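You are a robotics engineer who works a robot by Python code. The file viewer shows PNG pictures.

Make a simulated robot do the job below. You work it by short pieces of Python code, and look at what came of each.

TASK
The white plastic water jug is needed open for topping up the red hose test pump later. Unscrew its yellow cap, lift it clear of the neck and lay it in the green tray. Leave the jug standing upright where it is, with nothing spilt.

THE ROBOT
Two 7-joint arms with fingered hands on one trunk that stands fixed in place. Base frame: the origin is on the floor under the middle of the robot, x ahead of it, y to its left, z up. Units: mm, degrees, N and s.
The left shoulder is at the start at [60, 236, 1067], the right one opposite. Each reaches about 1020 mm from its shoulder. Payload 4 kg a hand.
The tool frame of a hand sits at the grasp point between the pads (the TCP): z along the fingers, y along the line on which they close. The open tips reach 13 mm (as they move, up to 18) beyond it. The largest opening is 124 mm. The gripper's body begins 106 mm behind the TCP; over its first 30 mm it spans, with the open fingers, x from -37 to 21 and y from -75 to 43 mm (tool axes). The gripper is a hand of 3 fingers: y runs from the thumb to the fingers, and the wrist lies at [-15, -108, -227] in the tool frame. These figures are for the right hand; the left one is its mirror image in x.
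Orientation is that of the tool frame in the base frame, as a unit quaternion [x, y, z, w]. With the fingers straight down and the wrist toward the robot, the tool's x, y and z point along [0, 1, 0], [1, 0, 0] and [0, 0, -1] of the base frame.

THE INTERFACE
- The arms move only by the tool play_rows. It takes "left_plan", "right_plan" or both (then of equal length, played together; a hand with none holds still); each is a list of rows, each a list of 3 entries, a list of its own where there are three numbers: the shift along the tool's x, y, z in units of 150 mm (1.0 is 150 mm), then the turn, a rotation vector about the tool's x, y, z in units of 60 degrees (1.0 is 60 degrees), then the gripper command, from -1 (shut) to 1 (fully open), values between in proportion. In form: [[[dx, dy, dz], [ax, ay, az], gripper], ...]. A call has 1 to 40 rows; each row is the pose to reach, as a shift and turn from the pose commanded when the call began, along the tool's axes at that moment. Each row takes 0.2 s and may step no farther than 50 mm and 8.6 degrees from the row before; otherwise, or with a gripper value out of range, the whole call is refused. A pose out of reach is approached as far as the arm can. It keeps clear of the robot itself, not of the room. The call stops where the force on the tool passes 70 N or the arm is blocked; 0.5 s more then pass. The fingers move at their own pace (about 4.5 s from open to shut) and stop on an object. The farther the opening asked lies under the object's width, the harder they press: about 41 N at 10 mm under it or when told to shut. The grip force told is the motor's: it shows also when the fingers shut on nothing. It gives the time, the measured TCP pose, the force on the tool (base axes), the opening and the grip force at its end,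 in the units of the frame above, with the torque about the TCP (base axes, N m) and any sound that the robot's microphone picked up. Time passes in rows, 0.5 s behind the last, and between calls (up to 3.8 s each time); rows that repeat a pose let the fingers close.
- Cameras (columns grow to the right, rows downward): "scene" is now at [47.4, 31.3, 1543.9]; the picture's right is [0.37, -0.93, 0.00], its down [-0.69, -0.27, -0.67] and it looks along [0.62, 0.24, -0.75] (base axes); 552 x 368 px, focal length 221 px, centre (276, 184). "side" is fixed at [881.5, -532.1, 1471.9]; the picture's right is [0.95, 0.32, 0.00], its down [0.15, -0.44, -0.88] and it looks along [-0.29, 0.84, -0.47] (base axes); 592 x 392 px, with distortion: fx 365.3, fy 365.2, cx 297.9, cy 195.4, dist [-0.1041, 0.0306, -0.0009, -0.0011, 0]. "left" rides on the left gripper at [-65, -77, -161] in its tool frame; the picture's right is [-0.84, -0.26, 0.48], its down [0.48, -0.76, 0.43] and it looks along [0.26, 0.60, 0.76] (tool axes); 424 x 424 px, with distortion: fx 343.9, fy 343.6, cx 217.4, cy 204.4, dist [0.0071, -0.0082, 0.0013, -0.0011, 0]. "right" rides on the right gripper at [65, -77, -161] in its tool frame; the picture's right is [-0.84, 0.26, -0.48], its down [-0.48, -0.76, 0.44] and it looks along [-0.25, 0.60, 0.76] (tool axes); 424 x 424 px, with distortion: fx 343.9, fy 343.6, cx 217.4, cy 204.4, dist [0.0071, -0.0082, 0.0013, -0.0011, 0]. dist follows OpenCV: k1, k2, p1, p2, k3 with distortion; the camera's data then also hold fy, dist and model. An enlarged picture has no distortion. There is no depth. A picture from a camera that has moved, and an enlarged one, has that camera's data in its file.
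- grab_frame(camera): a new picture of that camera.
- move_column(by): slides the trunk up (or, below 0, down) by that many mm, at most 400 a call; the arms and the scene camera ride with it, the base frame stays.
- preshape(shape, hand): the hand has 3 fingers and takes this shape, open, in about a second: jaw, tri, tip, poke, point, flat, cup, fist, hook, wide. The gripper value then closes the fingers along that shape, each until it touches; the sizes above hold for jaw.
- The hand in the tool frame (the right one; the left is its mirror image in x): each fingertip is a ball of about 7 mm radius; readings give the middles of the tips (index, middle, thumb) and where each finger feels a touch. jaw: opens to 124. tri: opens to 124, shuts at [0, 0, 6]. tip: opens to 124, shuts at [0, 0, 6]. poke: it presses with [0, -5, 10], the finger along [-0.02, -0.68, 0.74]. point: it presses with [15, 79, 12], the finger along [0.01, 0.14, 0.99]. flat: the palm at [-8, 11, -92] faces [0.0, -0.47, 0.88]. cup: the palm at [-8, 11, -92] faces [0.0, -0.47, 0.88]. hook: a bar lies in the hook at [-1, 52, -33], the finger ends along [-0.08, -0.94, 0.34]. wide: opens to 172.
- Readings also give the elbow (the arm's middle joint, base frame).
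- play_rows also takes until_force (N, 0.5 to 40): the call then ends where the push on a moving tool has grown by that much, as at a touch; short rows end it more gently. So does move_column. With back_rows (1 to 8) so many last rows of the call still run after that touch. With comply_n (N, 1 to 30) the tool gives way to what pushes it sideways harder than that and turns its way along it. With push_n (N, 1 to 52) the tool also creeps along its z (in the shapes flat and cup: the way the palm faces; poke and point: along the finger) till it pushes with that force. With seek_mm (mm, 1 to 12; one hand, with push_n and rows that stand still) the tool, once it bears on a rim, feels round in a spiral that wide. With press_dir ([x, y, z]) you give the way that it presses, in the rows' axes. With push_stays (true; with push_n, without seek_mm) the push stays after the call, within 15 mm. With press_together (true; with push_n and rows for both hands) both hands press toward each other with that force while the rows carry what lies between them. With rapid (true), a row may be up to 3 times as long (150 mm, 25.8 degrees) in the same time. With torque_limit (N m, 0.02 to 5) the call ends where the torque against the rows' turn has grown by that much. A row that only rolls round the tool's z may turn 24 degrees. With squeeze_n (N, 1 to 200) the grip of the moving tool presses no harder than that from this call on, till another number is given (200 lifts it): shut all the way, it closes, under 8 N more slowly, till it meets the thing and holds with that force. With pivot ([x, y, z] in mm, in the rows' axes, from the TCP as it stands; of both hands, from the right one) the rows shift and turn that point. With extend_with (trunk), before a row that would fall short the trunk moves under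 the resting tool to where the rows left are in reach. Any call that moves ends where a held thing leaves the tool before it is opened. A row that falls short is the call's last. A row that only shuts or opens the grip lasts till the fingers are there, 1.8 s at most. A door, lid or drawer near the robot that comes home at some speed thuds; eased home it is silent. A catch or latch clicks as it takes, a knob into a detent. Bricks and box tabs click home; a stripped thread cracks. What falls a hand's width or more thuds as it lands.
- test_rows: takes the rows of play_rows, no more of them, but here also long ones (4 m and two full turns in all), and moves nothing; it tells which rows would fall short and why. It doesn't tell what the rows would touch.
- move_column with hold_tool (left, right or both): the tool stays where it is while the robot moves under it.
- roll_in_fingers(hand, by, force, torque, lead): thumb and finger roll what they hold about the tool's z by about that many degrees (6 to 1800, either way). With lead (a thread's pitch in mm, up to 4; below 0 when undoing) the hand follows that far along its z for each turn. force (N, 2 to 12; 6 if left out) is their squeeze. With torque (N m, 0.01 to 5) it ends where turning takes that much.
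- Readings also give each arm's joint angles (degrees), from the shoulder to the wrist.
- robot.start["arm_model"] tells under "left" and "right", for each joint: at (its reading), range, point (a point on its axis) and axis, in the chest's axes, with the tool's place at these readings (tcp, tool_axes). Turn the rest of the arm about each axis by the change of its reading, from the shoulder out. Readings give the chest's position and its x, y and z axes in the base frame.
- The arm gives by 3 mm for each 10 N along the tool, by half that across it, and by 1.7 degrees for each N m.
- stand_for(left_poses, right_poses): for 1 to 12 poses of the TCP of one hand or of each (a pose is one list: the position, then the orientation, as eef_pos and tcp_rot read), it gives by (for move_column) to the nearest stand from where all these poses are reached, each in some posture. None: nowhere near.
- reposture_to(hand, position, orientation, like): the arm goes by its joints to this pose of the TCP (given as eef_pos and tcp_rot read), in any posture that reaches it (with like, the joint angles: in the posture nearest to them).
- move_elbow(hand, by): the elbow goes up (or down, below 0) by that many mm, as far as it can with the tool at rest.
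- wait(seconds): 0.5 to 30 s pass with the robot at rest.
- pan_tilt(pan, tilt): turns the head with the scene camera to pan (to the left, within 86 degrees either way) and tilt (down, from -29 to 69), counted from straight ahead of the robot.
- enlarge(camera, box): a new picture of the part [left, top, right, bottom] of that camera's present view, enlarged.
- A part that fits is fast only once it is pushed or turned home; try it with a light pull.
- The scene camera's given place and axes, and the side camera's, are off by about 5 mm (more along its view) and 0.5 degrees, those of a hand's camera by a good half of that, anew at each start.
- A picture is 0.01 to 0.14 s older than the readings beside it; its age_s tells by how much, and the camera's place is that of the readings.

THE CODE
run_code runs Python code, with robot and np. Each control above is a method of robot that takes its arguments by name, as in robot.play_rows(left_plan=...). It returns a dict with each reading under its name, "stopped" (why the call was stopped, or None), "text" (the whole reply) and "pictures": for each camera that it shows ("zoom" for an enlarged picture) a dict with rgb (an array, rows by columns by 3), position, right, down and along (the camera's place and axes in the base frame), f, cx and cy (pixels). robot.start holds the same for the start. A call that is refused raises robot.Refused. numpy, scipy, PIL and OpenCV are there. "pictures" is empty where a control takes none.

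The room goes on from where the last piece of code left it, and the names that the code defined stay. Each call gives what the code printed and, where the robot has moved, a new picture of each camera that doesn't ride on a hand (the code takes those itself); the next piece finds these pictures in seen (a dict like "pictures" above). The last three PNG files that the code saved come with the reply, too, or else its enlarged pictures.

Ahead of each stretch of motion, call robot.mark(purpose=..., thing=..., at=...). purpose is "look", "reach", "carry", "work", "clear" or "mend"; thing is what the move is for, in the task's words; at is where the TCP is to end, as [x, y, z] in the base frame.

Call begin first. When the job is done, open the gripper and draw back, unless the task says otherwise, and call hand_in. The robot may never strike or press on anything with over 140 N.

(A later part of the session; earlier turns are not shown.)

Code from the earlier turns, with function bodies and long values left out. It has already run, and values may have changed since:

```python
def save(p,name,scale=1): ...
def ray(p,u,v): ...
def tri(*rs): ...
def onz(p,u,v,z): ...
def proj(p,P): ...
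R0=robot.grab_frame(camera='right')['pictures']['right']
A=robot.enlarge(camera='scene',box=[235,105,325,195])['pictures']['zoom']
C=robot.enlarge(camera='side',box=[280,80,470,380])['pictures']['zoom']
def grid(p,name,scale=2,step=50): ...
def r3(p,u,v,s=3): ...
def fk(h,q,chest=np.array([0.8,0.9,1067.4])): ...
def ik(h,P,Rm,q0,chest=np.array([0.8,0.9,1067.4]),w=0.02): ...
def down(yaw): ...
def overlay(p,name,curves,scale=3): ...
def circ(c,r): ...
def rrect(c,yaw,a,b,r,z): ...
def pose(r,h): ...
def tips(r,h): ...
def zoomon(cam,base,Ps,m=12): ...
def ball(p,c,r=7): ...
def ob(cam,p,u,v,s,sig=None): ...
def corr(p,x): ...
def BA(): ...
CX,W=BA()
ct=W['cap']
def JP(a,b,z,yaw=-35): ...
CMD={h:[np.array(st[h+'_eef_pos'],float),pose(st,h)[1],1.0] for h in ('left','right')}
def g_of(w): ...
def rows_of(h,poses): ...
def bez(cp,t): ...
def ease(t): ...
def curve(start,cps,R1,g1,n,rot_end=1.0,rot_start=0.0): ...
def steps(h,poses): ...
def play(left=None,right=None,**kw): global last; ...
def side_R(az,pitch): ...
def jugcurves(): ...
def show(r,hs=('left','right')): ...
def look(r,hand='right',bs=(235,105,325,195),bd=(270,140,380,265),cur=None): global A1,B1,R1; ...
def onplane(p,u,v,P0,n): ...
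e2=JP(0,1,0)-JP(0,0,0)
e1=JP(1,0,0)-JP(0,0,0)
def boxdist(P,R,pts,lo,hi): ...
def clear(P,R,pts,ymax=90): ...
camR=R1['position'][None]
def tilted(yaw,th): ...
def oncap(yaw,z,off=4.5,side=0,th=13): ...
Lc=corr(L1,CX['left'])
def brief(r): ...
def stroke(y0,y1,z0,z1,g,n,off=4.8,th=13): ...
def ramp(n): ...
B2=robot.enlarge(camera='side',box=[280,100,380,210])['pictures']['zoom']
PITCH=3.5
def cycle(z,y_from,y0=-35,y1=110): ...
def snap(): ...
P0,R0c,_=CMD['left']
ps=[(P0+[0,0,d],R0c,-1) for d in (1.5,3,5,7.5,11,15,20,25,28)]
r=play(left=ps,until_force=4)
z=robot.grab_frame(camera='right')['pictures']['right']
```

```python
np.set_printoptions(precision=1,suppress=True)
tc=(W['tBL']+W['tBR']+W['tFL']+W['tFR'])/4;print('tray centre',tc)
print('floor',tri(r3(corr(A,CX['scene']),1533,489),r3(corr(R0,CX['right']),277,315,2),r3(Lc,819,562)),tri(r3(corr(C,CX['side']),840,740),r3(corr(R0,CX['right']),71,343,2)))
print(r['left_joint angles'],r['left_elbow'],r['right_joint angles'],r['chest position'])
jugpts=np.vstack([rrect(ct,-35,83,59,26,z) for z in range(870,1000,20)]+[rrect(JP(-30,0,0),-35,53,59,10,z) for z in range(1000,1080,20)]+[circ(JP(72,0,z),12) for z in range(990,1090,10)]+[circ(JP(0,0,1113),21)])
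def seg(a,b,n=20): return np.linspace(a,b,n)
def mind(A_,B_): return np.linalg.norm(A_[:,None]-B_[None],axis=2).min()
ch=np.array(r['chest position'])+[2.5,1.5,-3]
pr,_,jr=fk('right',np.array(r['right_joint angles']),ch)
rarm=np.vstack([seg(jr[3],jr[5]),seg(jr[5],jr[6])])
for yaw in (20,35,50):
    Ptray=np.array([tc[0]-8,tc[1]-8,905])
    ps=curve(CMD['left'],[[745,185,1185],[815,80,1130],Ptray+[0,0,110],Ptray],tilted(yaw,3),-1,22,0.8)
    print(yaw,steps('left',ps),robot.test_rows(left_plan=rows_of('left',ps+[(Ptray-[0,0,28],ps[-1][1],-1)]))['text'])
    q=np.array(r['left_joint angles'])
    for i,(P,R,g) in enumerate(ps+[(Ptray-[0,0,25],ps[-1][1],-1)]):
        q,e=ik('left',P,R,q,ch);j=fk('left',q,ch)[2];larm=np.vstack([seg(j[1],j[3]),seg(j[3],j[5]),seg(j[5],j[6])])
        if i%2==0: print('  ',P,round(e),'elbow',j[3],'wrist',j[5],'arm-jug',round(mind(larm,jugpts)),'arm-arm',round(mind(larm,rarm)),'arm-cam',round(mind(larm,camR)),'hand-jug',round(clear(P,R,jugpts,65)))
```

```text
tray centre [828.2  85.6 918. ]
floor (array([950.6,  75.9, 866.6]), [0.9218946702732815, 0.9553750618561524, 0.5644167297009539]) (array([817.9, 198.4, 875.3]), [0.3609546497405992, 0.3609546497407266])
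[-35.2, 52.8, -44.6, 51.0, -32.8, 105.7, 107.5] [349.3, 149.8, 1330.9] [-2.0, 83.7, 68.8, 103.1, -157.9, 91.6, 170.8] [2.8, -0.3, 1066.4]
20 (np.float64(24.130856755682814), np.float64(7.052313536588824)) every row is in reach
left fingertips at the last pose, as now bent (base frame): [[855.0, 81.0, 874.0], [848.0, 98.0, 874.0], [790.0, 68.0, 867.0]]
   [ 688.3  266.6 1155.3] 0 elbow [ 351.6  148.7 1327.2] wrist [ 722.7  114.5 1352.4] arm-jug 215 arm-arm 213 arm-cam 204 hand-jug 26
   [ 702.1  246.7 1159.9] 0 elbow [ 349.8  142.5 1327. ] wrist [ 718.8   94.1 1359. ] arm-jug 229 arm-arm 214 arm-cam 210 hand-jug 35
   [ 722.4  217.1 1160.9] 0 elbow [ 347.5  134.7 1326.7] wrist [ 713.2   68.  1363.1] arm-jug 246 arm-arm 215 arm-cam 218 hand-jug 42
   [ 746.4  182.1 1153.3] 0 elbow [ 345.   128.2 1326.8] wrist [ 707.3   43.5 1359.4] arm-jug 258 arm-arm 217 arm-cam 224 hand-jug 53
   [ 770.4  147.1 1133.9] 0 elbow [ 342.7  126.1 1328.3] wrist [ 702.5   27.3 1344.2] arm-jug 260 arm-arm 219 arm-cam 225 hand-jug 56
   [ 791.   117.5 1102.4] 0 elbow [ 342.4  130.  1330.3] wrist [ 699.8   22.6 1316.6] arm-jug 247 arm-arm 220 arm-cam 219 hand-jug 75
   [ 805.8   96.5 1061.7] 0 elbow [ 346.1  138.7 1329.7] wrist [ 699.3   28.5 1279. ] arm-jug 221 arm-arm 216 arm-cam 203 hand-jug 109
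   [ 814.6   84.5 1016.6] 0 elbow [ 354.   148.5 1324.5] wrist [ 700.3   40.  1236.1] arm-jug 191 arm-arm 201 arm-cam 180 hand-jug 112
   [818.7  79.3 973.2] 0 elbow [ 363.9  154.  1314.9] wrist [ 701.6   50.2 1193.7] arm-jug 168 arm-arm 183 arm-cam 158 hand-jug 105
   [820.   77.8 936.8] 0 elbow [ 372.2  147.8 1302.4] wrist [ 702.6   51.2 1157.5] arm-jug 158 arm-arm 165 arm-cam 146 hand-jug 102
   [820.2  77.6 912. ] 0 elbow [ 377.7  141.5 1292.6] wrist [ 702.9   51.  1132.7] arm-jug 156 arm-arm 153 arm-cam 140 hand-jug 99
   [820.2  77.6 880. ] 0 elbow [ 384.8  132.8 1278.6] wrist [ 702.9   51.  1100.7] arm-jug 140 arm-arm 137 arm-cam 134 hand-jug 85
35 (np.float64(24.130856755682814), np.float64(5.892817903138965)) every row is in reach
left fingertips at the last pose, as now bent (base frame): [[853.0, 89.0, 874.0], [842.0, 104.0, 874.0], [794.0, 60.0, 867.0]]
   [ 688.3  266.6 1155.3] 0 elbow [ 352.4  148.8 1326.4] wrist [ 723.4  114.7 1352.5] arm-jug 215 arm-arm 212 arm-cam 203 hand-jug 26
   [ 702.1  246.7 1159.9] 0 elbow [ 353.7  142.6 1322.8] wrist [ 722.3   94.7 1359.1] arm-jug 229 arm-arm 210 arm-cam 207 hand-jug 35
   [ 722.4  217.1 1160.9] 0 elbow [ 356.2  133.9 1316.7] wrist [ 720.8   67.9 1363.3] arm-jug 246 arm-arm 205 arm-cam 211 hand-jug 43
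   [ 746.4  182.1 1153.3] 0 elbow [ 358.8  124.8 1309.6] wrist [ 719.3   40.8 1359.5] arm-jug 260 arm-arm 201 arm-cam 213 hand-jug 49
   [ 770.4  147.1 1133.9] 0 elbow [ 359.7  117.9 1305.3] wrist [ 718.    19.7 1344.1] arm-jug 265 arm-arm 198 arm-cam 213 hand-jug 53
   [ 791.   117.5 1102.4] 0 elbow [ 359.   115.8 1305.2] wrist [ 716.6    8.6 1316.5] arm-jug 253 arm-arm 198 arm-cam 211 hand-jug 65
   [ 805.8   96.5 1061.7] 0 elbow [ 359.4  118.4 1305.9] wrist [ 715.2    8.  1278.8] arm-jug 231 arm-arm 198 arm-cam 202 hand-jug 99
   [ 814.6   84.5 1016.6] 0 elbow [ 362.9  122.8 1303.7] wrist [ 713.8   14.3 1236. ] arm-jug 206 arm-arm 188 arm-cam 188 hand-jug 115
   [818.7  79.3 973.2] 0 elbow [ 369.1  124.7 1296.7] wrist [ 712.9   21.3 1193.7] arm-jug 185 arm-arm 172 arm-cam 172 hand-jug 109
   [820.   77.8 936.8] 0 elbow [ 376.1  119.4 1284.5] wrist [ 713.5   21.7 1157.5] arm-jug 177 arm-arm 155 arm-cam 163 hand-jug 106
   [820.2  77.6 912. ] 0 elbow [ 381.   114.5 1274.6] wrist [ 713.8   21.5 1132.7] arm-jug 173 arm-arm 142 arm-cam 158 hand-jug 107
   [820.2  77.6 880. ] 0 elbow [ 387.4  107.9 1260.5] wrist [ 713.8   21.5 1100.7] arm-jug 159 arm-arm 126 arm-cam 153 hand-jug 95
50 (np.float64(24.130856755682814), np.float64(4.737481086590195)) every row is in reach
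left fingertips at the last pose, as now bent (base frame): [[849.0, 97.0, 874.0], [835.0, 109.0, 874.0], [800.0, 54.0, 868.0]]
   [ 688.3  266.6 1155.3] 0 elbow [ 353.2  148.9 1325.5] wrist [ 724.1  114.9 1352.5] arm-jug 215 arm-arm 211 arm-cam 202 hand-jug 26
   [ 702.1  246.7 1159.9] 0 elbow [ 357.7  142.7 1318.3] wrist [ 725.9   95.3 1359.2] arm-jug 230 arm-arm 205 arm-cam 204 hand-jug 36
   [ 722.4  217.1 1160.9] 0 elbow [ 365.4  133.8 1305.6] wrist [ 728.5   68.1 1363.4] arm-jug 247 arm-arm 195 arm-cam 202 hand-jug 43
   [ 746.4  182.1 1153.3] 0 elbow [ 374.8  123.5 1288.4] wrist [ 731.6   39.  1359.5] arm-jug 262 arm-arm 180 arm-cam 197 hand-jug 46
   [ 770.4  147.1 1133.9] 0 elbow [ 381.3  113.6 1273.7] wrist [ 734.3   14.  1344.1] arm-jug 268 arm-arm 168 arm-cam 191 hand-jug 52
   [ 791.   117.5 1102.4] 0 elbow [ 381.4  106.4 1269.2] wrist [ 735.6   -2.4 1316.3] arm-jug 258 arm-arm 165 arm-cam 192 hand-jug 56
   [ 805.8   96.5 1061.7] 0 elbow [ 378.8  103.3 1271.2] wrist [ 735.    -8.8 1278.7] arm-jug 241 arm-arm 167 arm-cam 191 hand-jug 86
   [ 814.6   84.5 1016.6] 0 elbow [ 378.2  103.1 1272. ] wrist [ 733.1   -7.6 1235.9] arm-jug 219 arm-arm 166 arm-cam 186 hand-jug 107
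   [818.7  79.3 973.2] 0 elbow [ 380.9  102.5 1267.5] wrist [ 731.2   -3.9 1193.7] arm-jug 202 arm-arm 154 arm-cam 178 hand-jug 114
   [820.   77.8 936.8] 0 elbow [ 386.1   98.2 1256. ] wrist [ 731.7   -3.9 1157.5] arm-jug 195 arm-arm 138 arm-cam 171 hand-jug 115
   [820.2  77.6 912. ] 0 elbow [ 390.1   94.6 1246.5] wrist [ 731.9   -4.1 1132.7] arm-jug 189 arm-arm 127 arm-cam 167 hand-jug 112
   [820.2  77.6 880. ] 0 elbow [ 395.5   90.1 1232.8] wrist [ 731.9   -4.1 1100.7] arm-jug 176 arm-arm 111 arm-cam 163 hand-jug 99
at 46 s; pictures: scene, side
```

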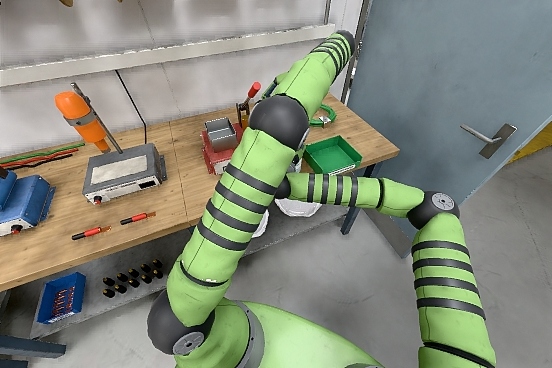

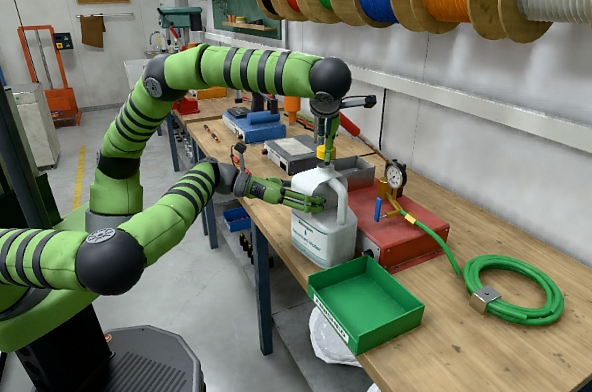

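```python
Pr,Rr,_=CMD['right']
Pend=np.array([590,-160,1065.])
ps=[(Pr,Rr,1)]*2+curve(CMD['right'],[JP(-30.5,-110,1033),JP(-30.5,-190,1036),JP(20,-260,1045),Pend],side_R(28,42),1,19,1.0,0.33)
print(steps('right',ps))
tp=np.array([[8,69,5],[-9,69,5],[0,-69,2]])
for P,R,g in ps[:10]: print([( round(float((P+R@t-ct)@e1)),round(float((P+R@t-ct)@e2))) for t in tp])
t=robot.test_rows(right_plan=rows_of('right',ps))['text'];print(t);assert t.startswith('every')
robot.mark(purpose='clear',thing='white plastic water jug',at=Pend.tolist())
r=play(right=ps);show(r)
B2=robot.enlarge(camera='side',box=[270,130,380,275])['pictures']['zoom'];overlay(corr(B2,CX['side']),'B.png',jugcurves()[1:],2)
```

```text
(np.float64(35.67194551819439), np.float64(3.2686754713049058))
[(39, -31), (38, -37), (-99, -22)]
[(39, -31), (38, -37), (-99, -22)]
[(39, -37), (38, -43), (-99, -28)]
[(39, -46), (38, -52), (-99, -38)]
[(39, -59), (38, -65), (-99, -50)]
[(39, -75), (39, -80), (-98, -66)]
[(40, -92), (40, -98), (-97, -83)]
[(42, -112), (42, -118), (-96, -103)]
[(46, -133), (45, -139), (-92, -124)]
[(51, -157), (50, -163), (-86, -145)]
every row is in reach
right fingertips at the last pose, as now bent (base frame): [[626.0, -209.0, 1068.0], [616.0, -215.0, 1056.0], [565.0, -107.0, 1063.0]]
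stopped None
clock: 53.5
left_eef_pos: [685.9, 270.9, 1153.0]
left_tcp_rot: [-0.172, 0.979, 0.11, -0.019]
left_contact_force: [-0.3, -0.3, 0.2]
left_moment: [0.03, 0.01, 0.02]
left_grip_width: 51.3
left_finger_force: 15.5
left_shape: jaw
left_fingertips: [[-8.5, 32.7, 4.9], [10.3, 32.3, 5.4], [0.1, -32.0, 8.4]]
left_touch: [[-7.5, 28.0, 3.2], [8.7, 27.0, 3.6], [-1.6, -16.4, -11.2]]
left_joint angles: [-35.1, 52.8, -44.6, 50.9, -32.8, 105.7, 107.4]
left_elbow: [349.4, 151.2, 1331.4]
right_eef_pos: [589.9, -161.5, 1066.1]
right_tcp_rot: [0.885, 0.22, 0.398, -0.097]
right_contact_force: [-0.3, 0.9, -0.2]
right_moment: [0.03, -0.02, 0.02]
right_grip_width: 116.2
right_finger_force: 0.0
right_shape: jaw
right_fingertips: [[7.5, 68.4, 5.5], [-8.5, 69.5, 4.7], [-0.4, -69.2, 1.8]]
right_joint angles: [47.3, 62.1, 95.8, 136.7, -125.2, 104.8, 156.6]
right_elbow: [323.7, -516.2, 1165.6]
right joints allow a turn about the tool's z of: [20.0, -210.0]
chest position: [3.9, 0.1, 1066.4]
at 53 s; pictures: scene, side, B.png
```

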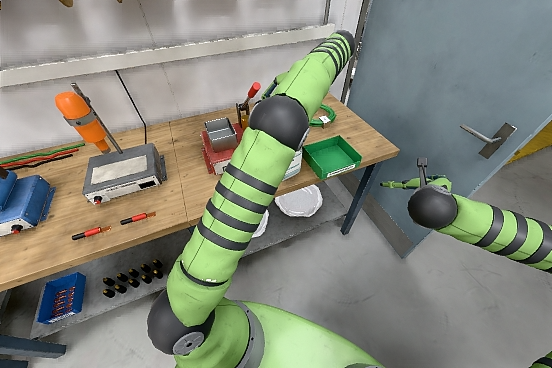

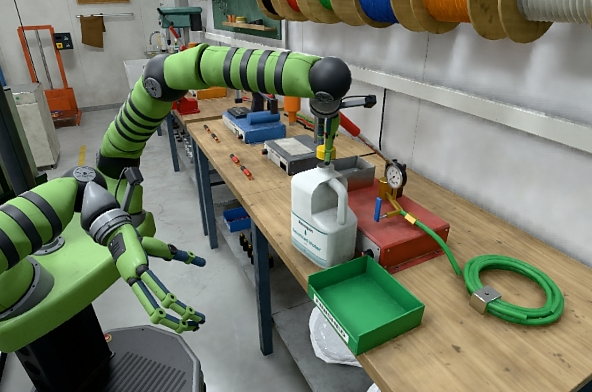

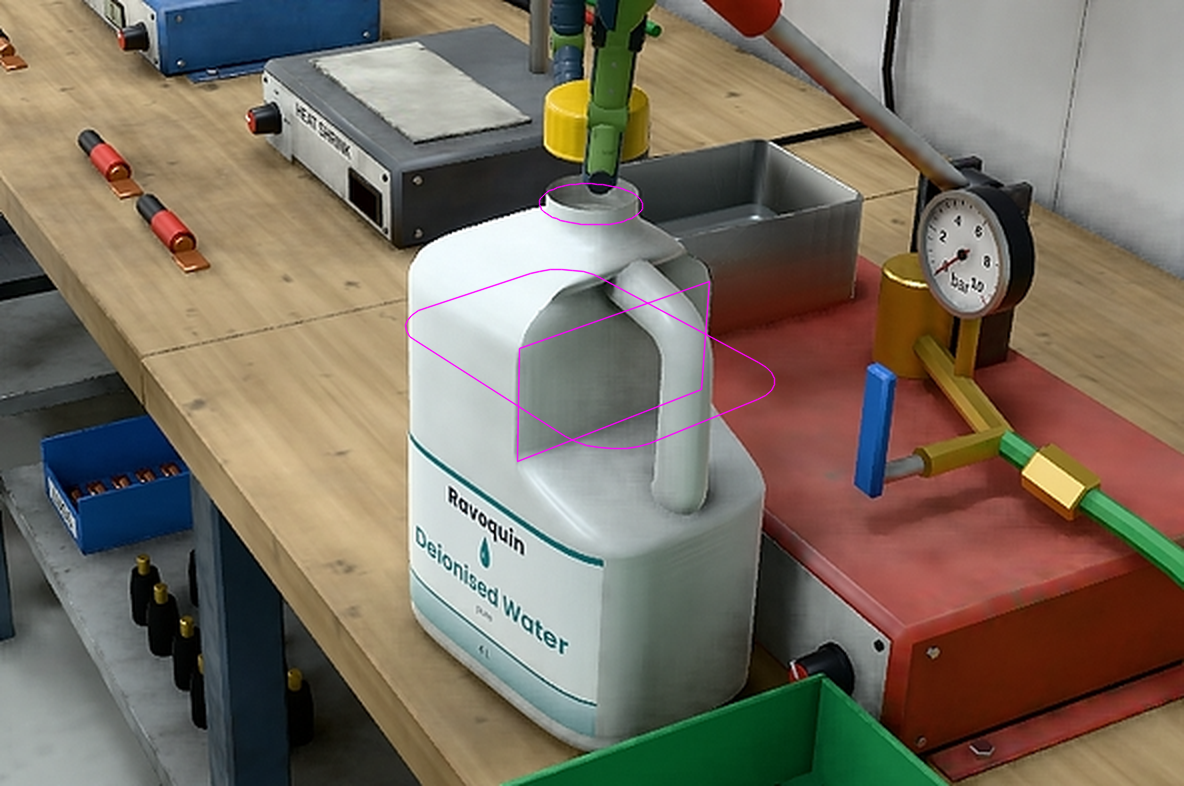

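```python
Ptray=np.array([tc[0]-7,tc[1]-7,904]);Rtr=tilted(38,3)
ps=curve(CMD['left'],[[745,185,1190],[818,80,1135],Ptray+[0,0,110],Ptray],Rtr,-1,22,0.8)
t=robot.test_rows(left_plan=rows_of('left',ps))['text'];print(steps('left',ps),t);assert t.startswith('every')
robot.mark(purpose='carry',thing='yellow cap',at=[Ptray[0],Ptray[1],884])
r=play(left=ps);show(r,('left',))
look(r,'left',bs=(285,115,375,190),bd=(300,245,430,360),cur=[])
```

```text
(np.float64(24.578123078185406), np.float64(5.661334592425897)) every row is in reach
left fingertips at the last pose, as now bent (base frame): [[853.0, 93.0, 900.0], [841.0, 107.0, 900.0], [797.0, 62.0, 895.0]]
stopped None
clock: 61.1
left_eef_pos: [822.1, 78.3, 903.2]
left_tcp_rot: [0.438, 0.899, 0.024, 0.011]
left_contact_force: [0.1, -0.8, 0.2]
left_moment: [0.0, 0.0, 0.01]
left_grip_width: 50.9
left_finger_force: 15.0
left_shape: jaw
left_fingertips: [[-8.8, 33.4, 5.6], [9.8, 31.9, 6.0], [0.0, -31.2, 8.8]]
left_touch: [[-7.6, 28.4, 5.4], [8.4, 27.3, 4.7], [-1.4, -15.3, -11.2]]
left_joint angles: [-33.5, 64.1, -29.4, 64.2, -37.9, 44.6, 80.8]
left_elbow: [380.3, 107.3, 1267.0]
left joints allow a turn about the tool's z of: [120.0, -40.0]
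chest position: [4.1, -0.2, 1066.4]
at 61 s; pictures: scene, side, r.png, A.png, B.png
```

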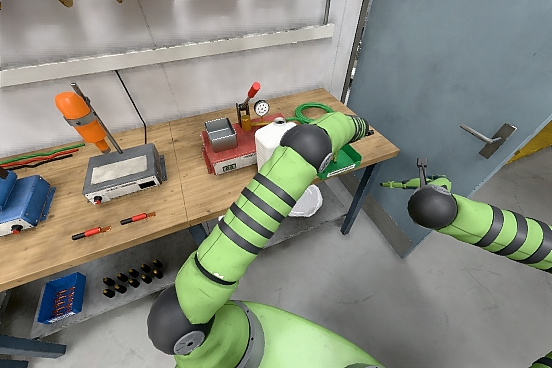

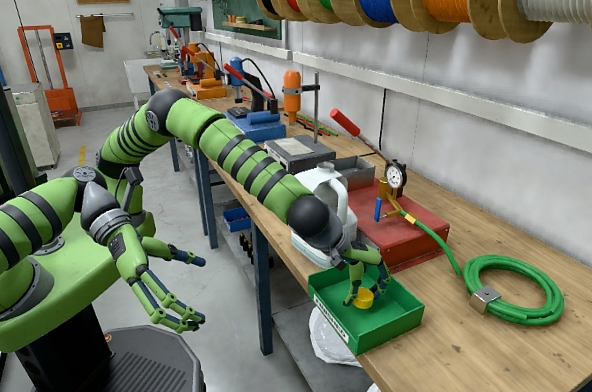

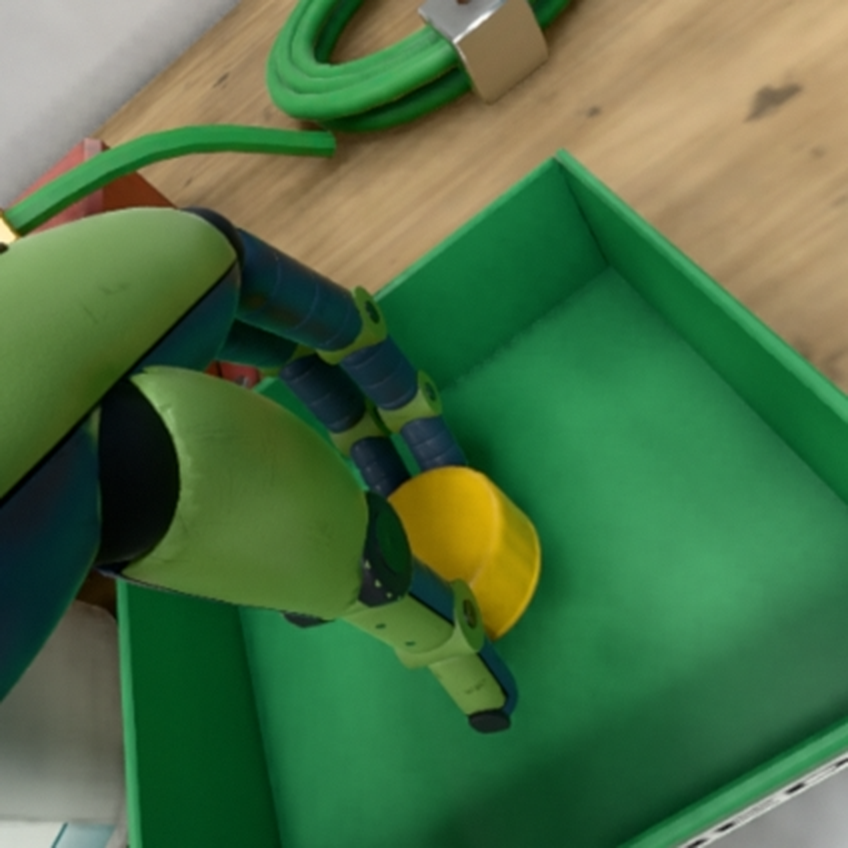

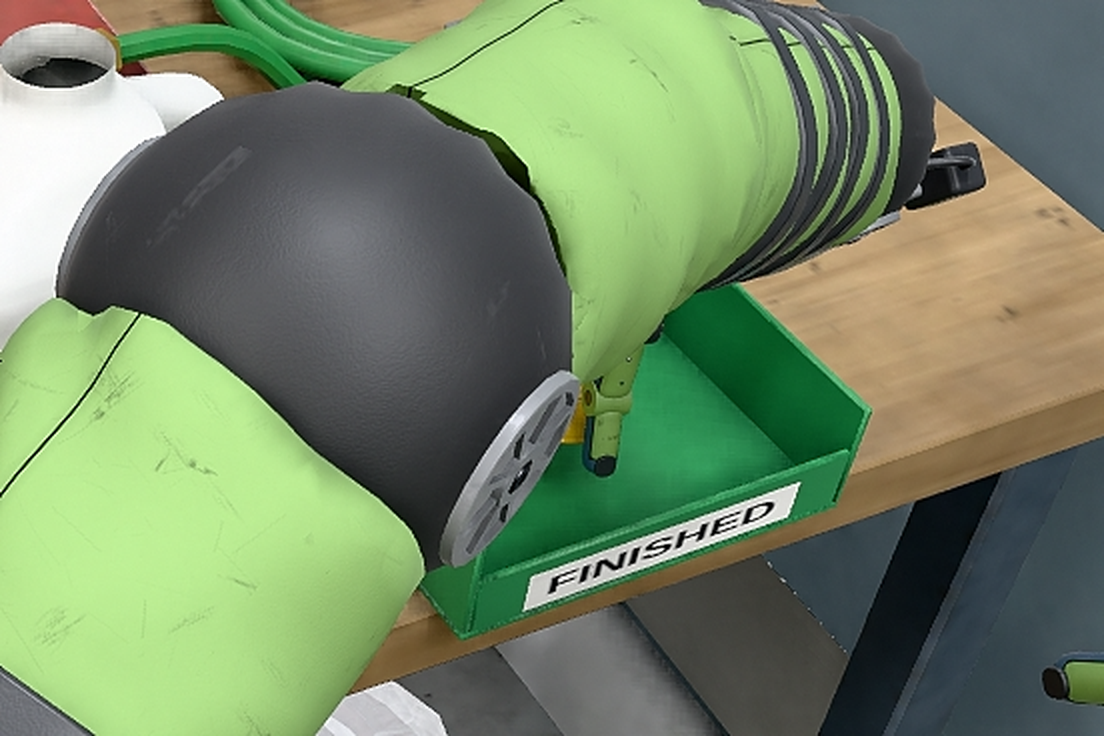

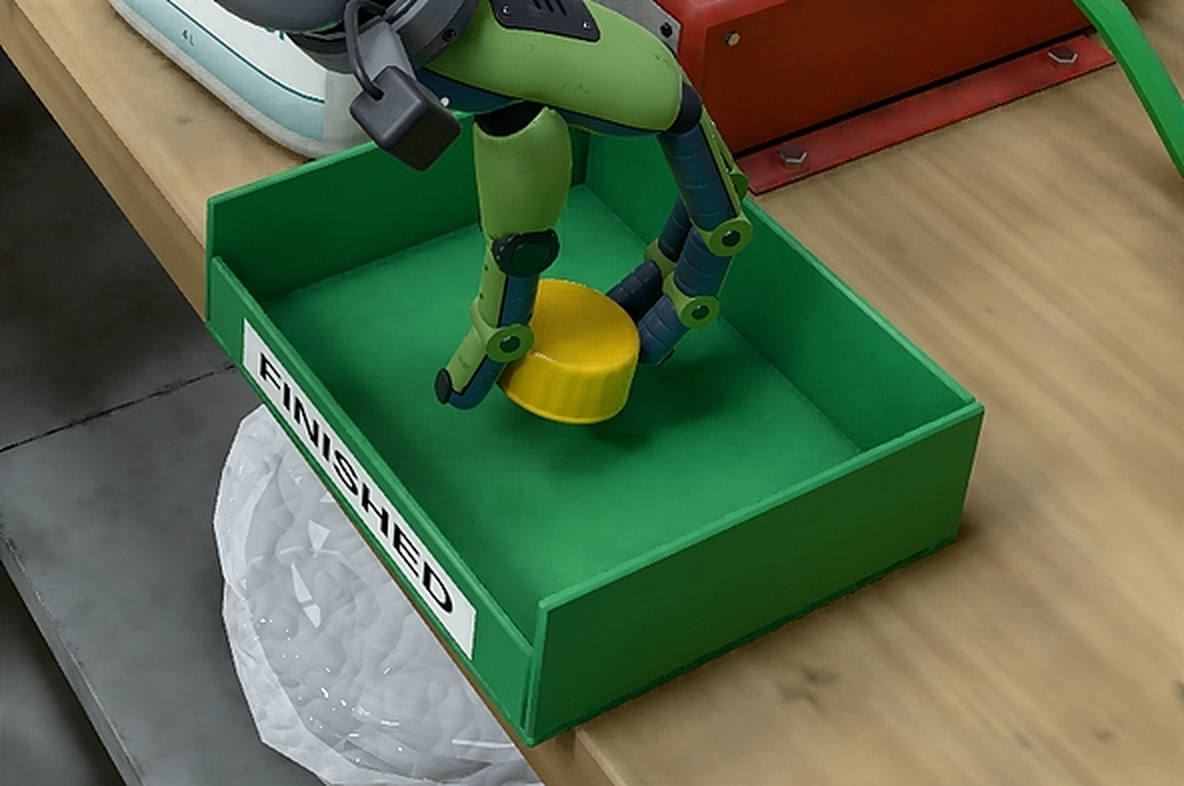

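```python
ps=[(Ptray-[0,0,d],Rtr,-1) for d in (4,8,11.5,14,16,18,20,22,24,26,28)]
r=play(left=ps,until_force=2.5);brief(r)
B2=robot.enlarge(camera='side',box=[325,265,405,335])['pictures']['zoom'];save(B2,'B.png',2)
```

```text
t 65.8 stop stopped in row 11 (left hand): the force on the tool changed by as much as was asked; the commanded pose now lies on the row's line, as far along as the tool got yaw 38.0 P [822.1  79.2 883.4] F [-0.4, 0.4, 1.5] M [0.01, -0.03, -0.01] w 48.1 14.8
   tips [[-8.8, 33.4, 5.6], [9.0, 32.0, 5.6], [-0.3, -31.7, 7.2]] touch [[-8.0, 28.4, 5.8], [7.8, 28.2, 4.9], [-2.7, -15.0, -11.4]]
   right [589.8, -161.5, 1066.0] [-0.1, 0.2, 1.5] [-0.02, 0.03, -0.01] 116.2 []
at 66 s; pictures: scene, side, B.png
```

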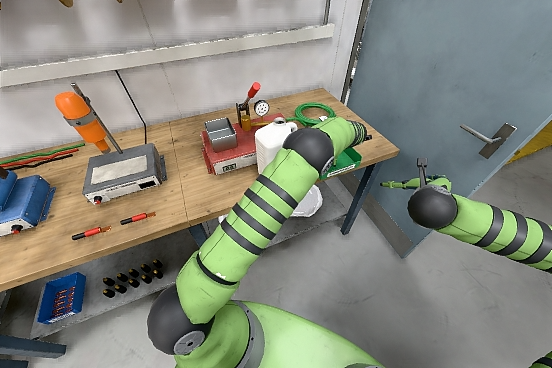

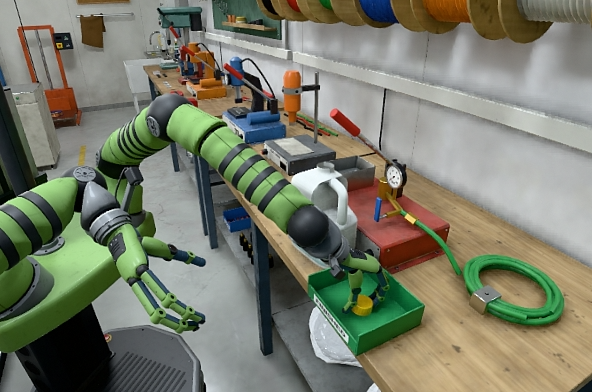

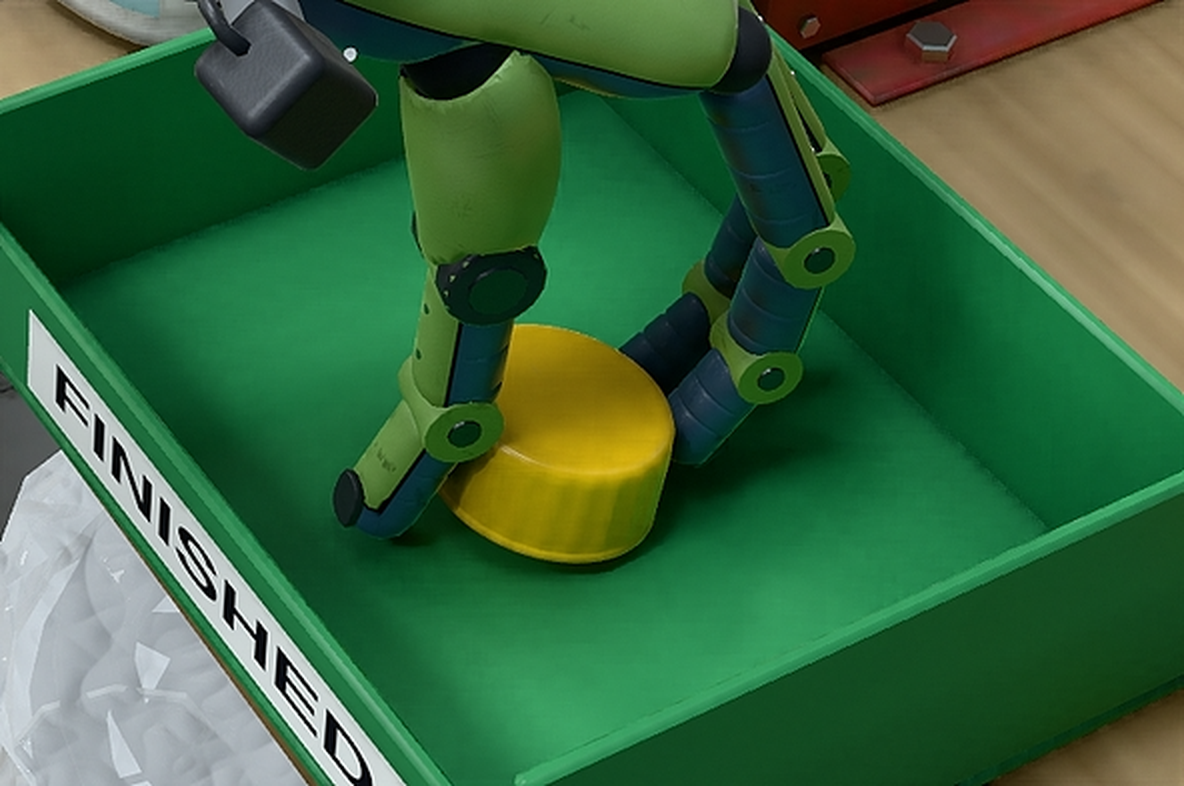

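```python
P0,R0c,_=CMD['left']
Pend=np.array([700,55,1165.])
go=g_of(72)
path=curve([P0,R0c,go],[P0+[0,0,110],P0+[-10,-3,220],Pend],R0c,go,15)
path=[(P,R,go if P[2]<960 else 1.0) for P,R,g in path]
ps=[(P0,R0c,go)]*3+path
t=robot.test_rows(left_plan=rows_of('left',ps))['text'];print(steps('left',ps),t);assert t.startswith('every')
robot.mark(purpose='clear',thing='yellow cap',at=Pend.tolist())
r=play(left=ps);show(r)
B2=robot.enlarge(camera='side',box=[280,80,470,380])['pictures']['zoom']
overlay(corr(B2,CX['side']),'B.png',[[W[k]] for k in ('lever','tBL','tBR','tFL','tFR','drop','4L','gauge','blue','clamp')],3)
save(robot.grab_frame(camera='left')['pictures']['left'],'l.png',2)
```

```text
(np.float64(28.437061138822553), np.float64(0.0)) every row is in reach
left fingertips at the last pose, as now bent (base frame): [[731.0, 69.0, 1159.0], [720.0, 82.0, 1159.0], [675.0, 35.0, 1155.0]]
stopped None
clock: 72.7
left_eef_pos: [700.7, 55.2, 1161.1]
left_tcp_rot: [0.438, 0.898, 0.023, 0.012]
left_contact_force: [0.7, 0.1, 0.8]
left_moment: [0.02, -0.03, -0.01]
left_grip_width: 109.4
left_finger_force: 0.1
left_shape: jaw
left_fingertips: [[-9.3, 68.8, 5.2], [9.0, 69.4, 4.8], [0.2, -68.9, 1.7]]
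left_joint angles: [-50.1, 39.1, -30.5, 72.8, -38.4, 64.9, 74.1]
left_elbow: [254.2, 147.0, 1405.1]
right_eef_pos: [589.7, -161.5, 1066.1]
right_tcp_rot: [0.885, 0.22, 0.398, -0.097]
right_contact_force: [-0.2, -0.9, 0.3]
right_moment: [0.0, -0.01, -0.02]
right_grip_width: 116.2
right_finger_force: 0.1
right_shape: jaw
right_fingertips: [[7.5, 68.4, 5.5], [-8.5, 69.5, 4.7], [-0.4, -69.2, 1.8]]
right_joint angles: [47.2, 62.1, 95.8, 136.7, -125.2, 104.7, 156.6]
right_elbow: [323.7, -516.2, 1165.6]
left joints allow a turn about the tool's z of: [150.0, -60.0]
chest position: [3.5, -0.2, 1066.4]
at 74 s; pictures: scene, side, B.png, l.png
```

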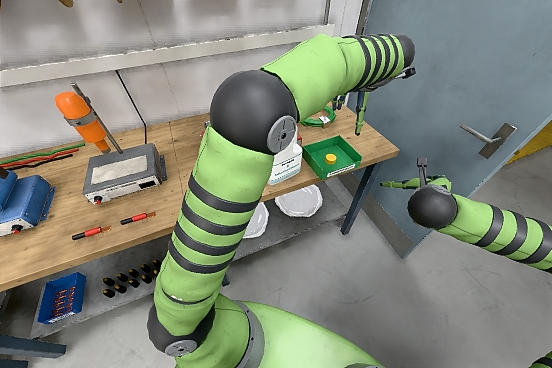

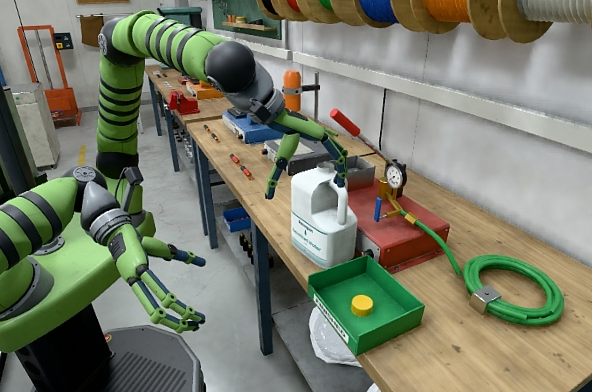

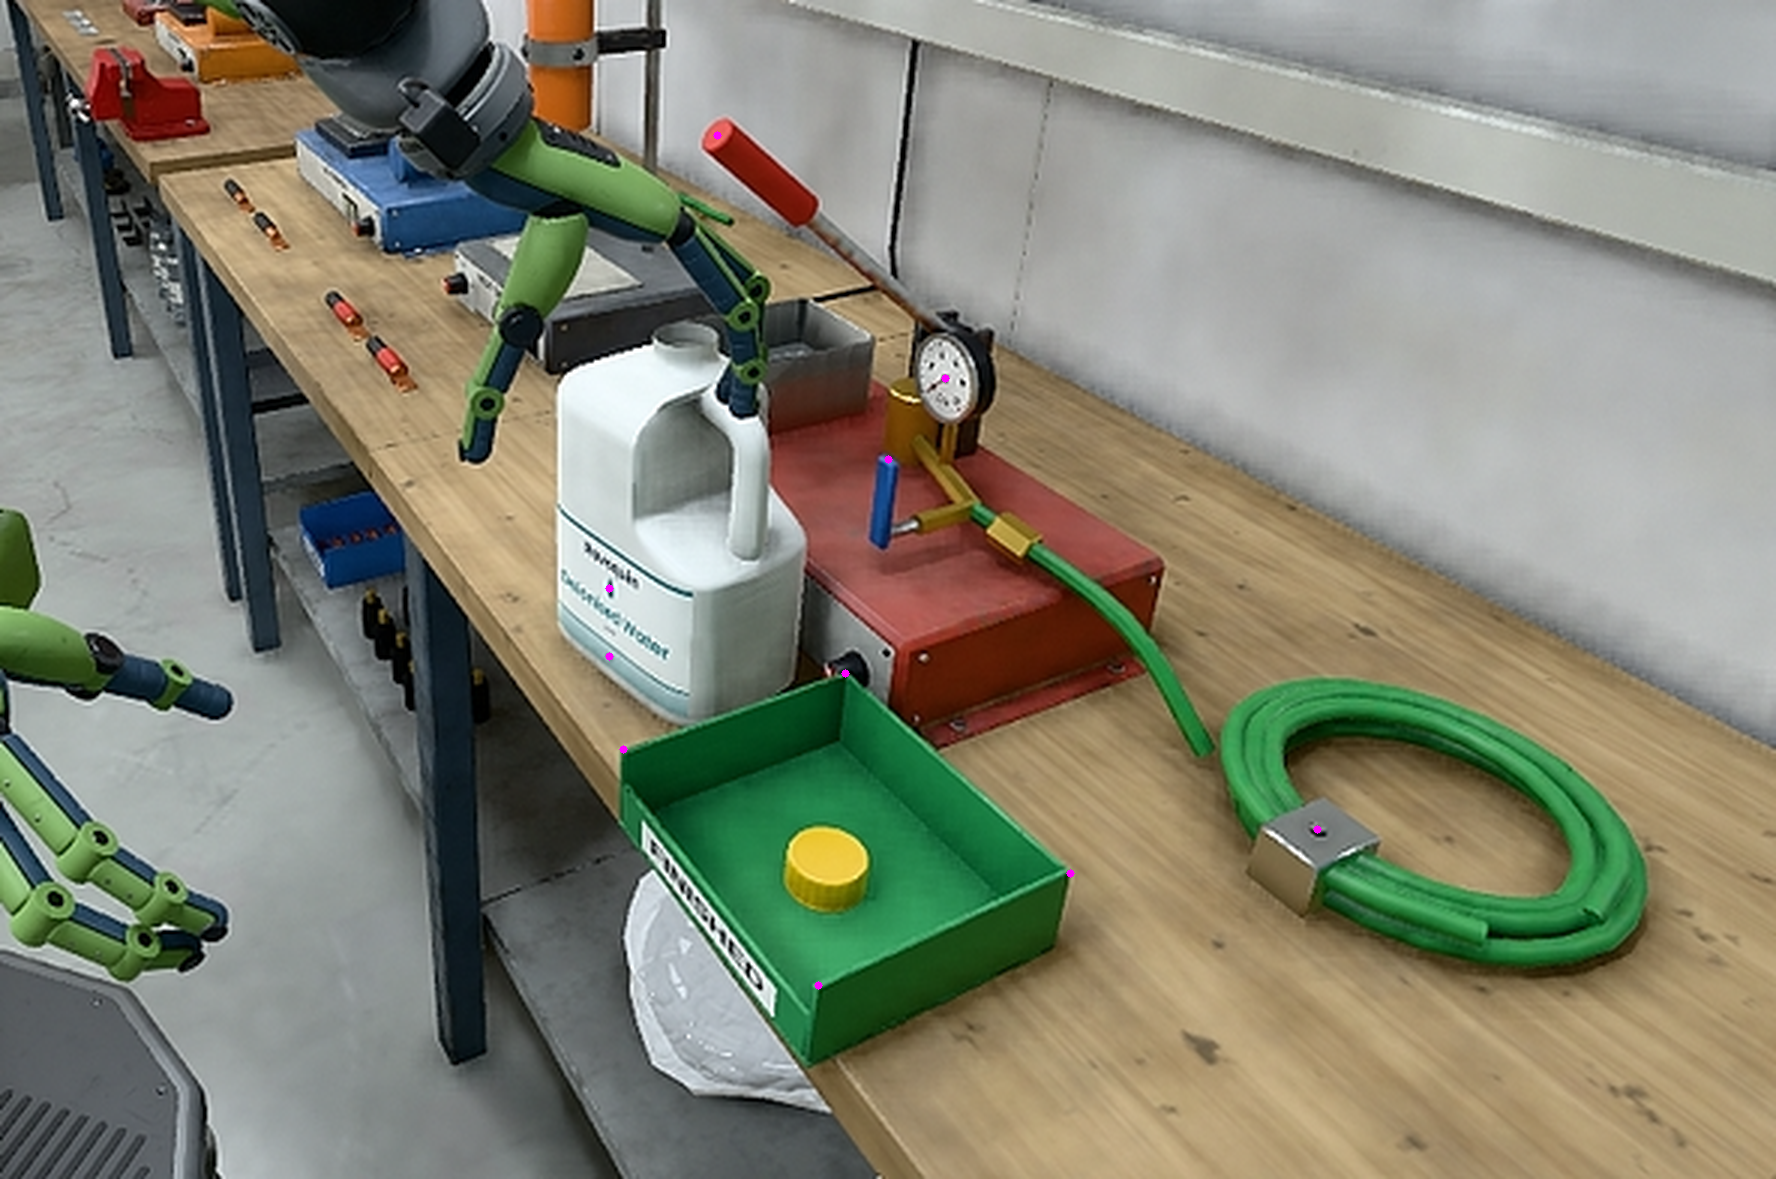

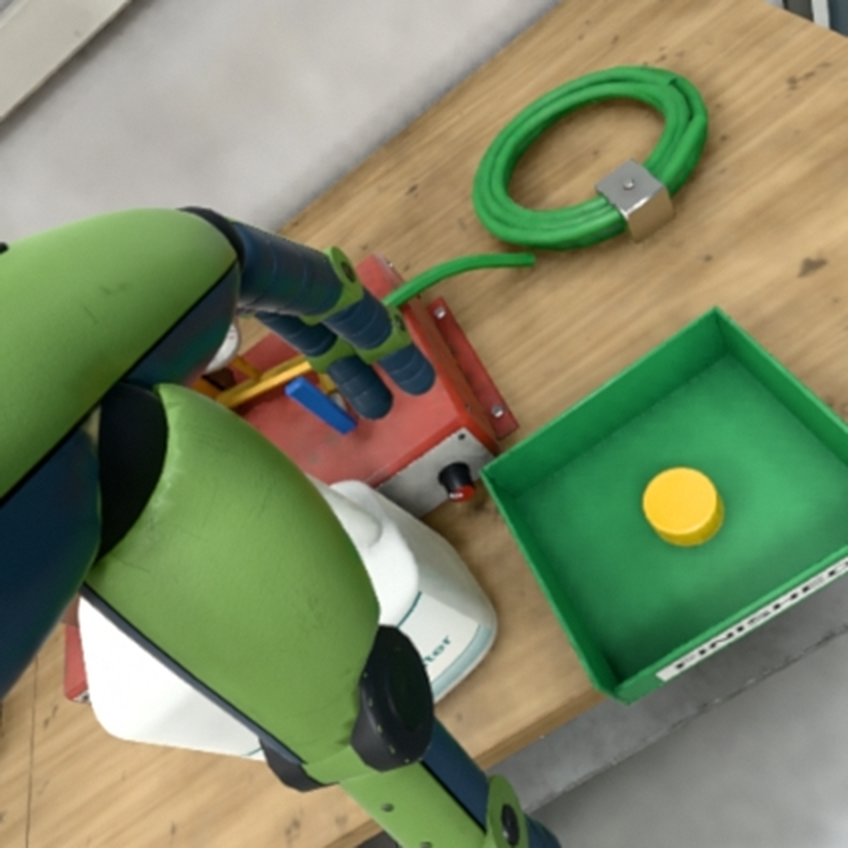

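Request:
hand_in()

```text
Handed in.
```

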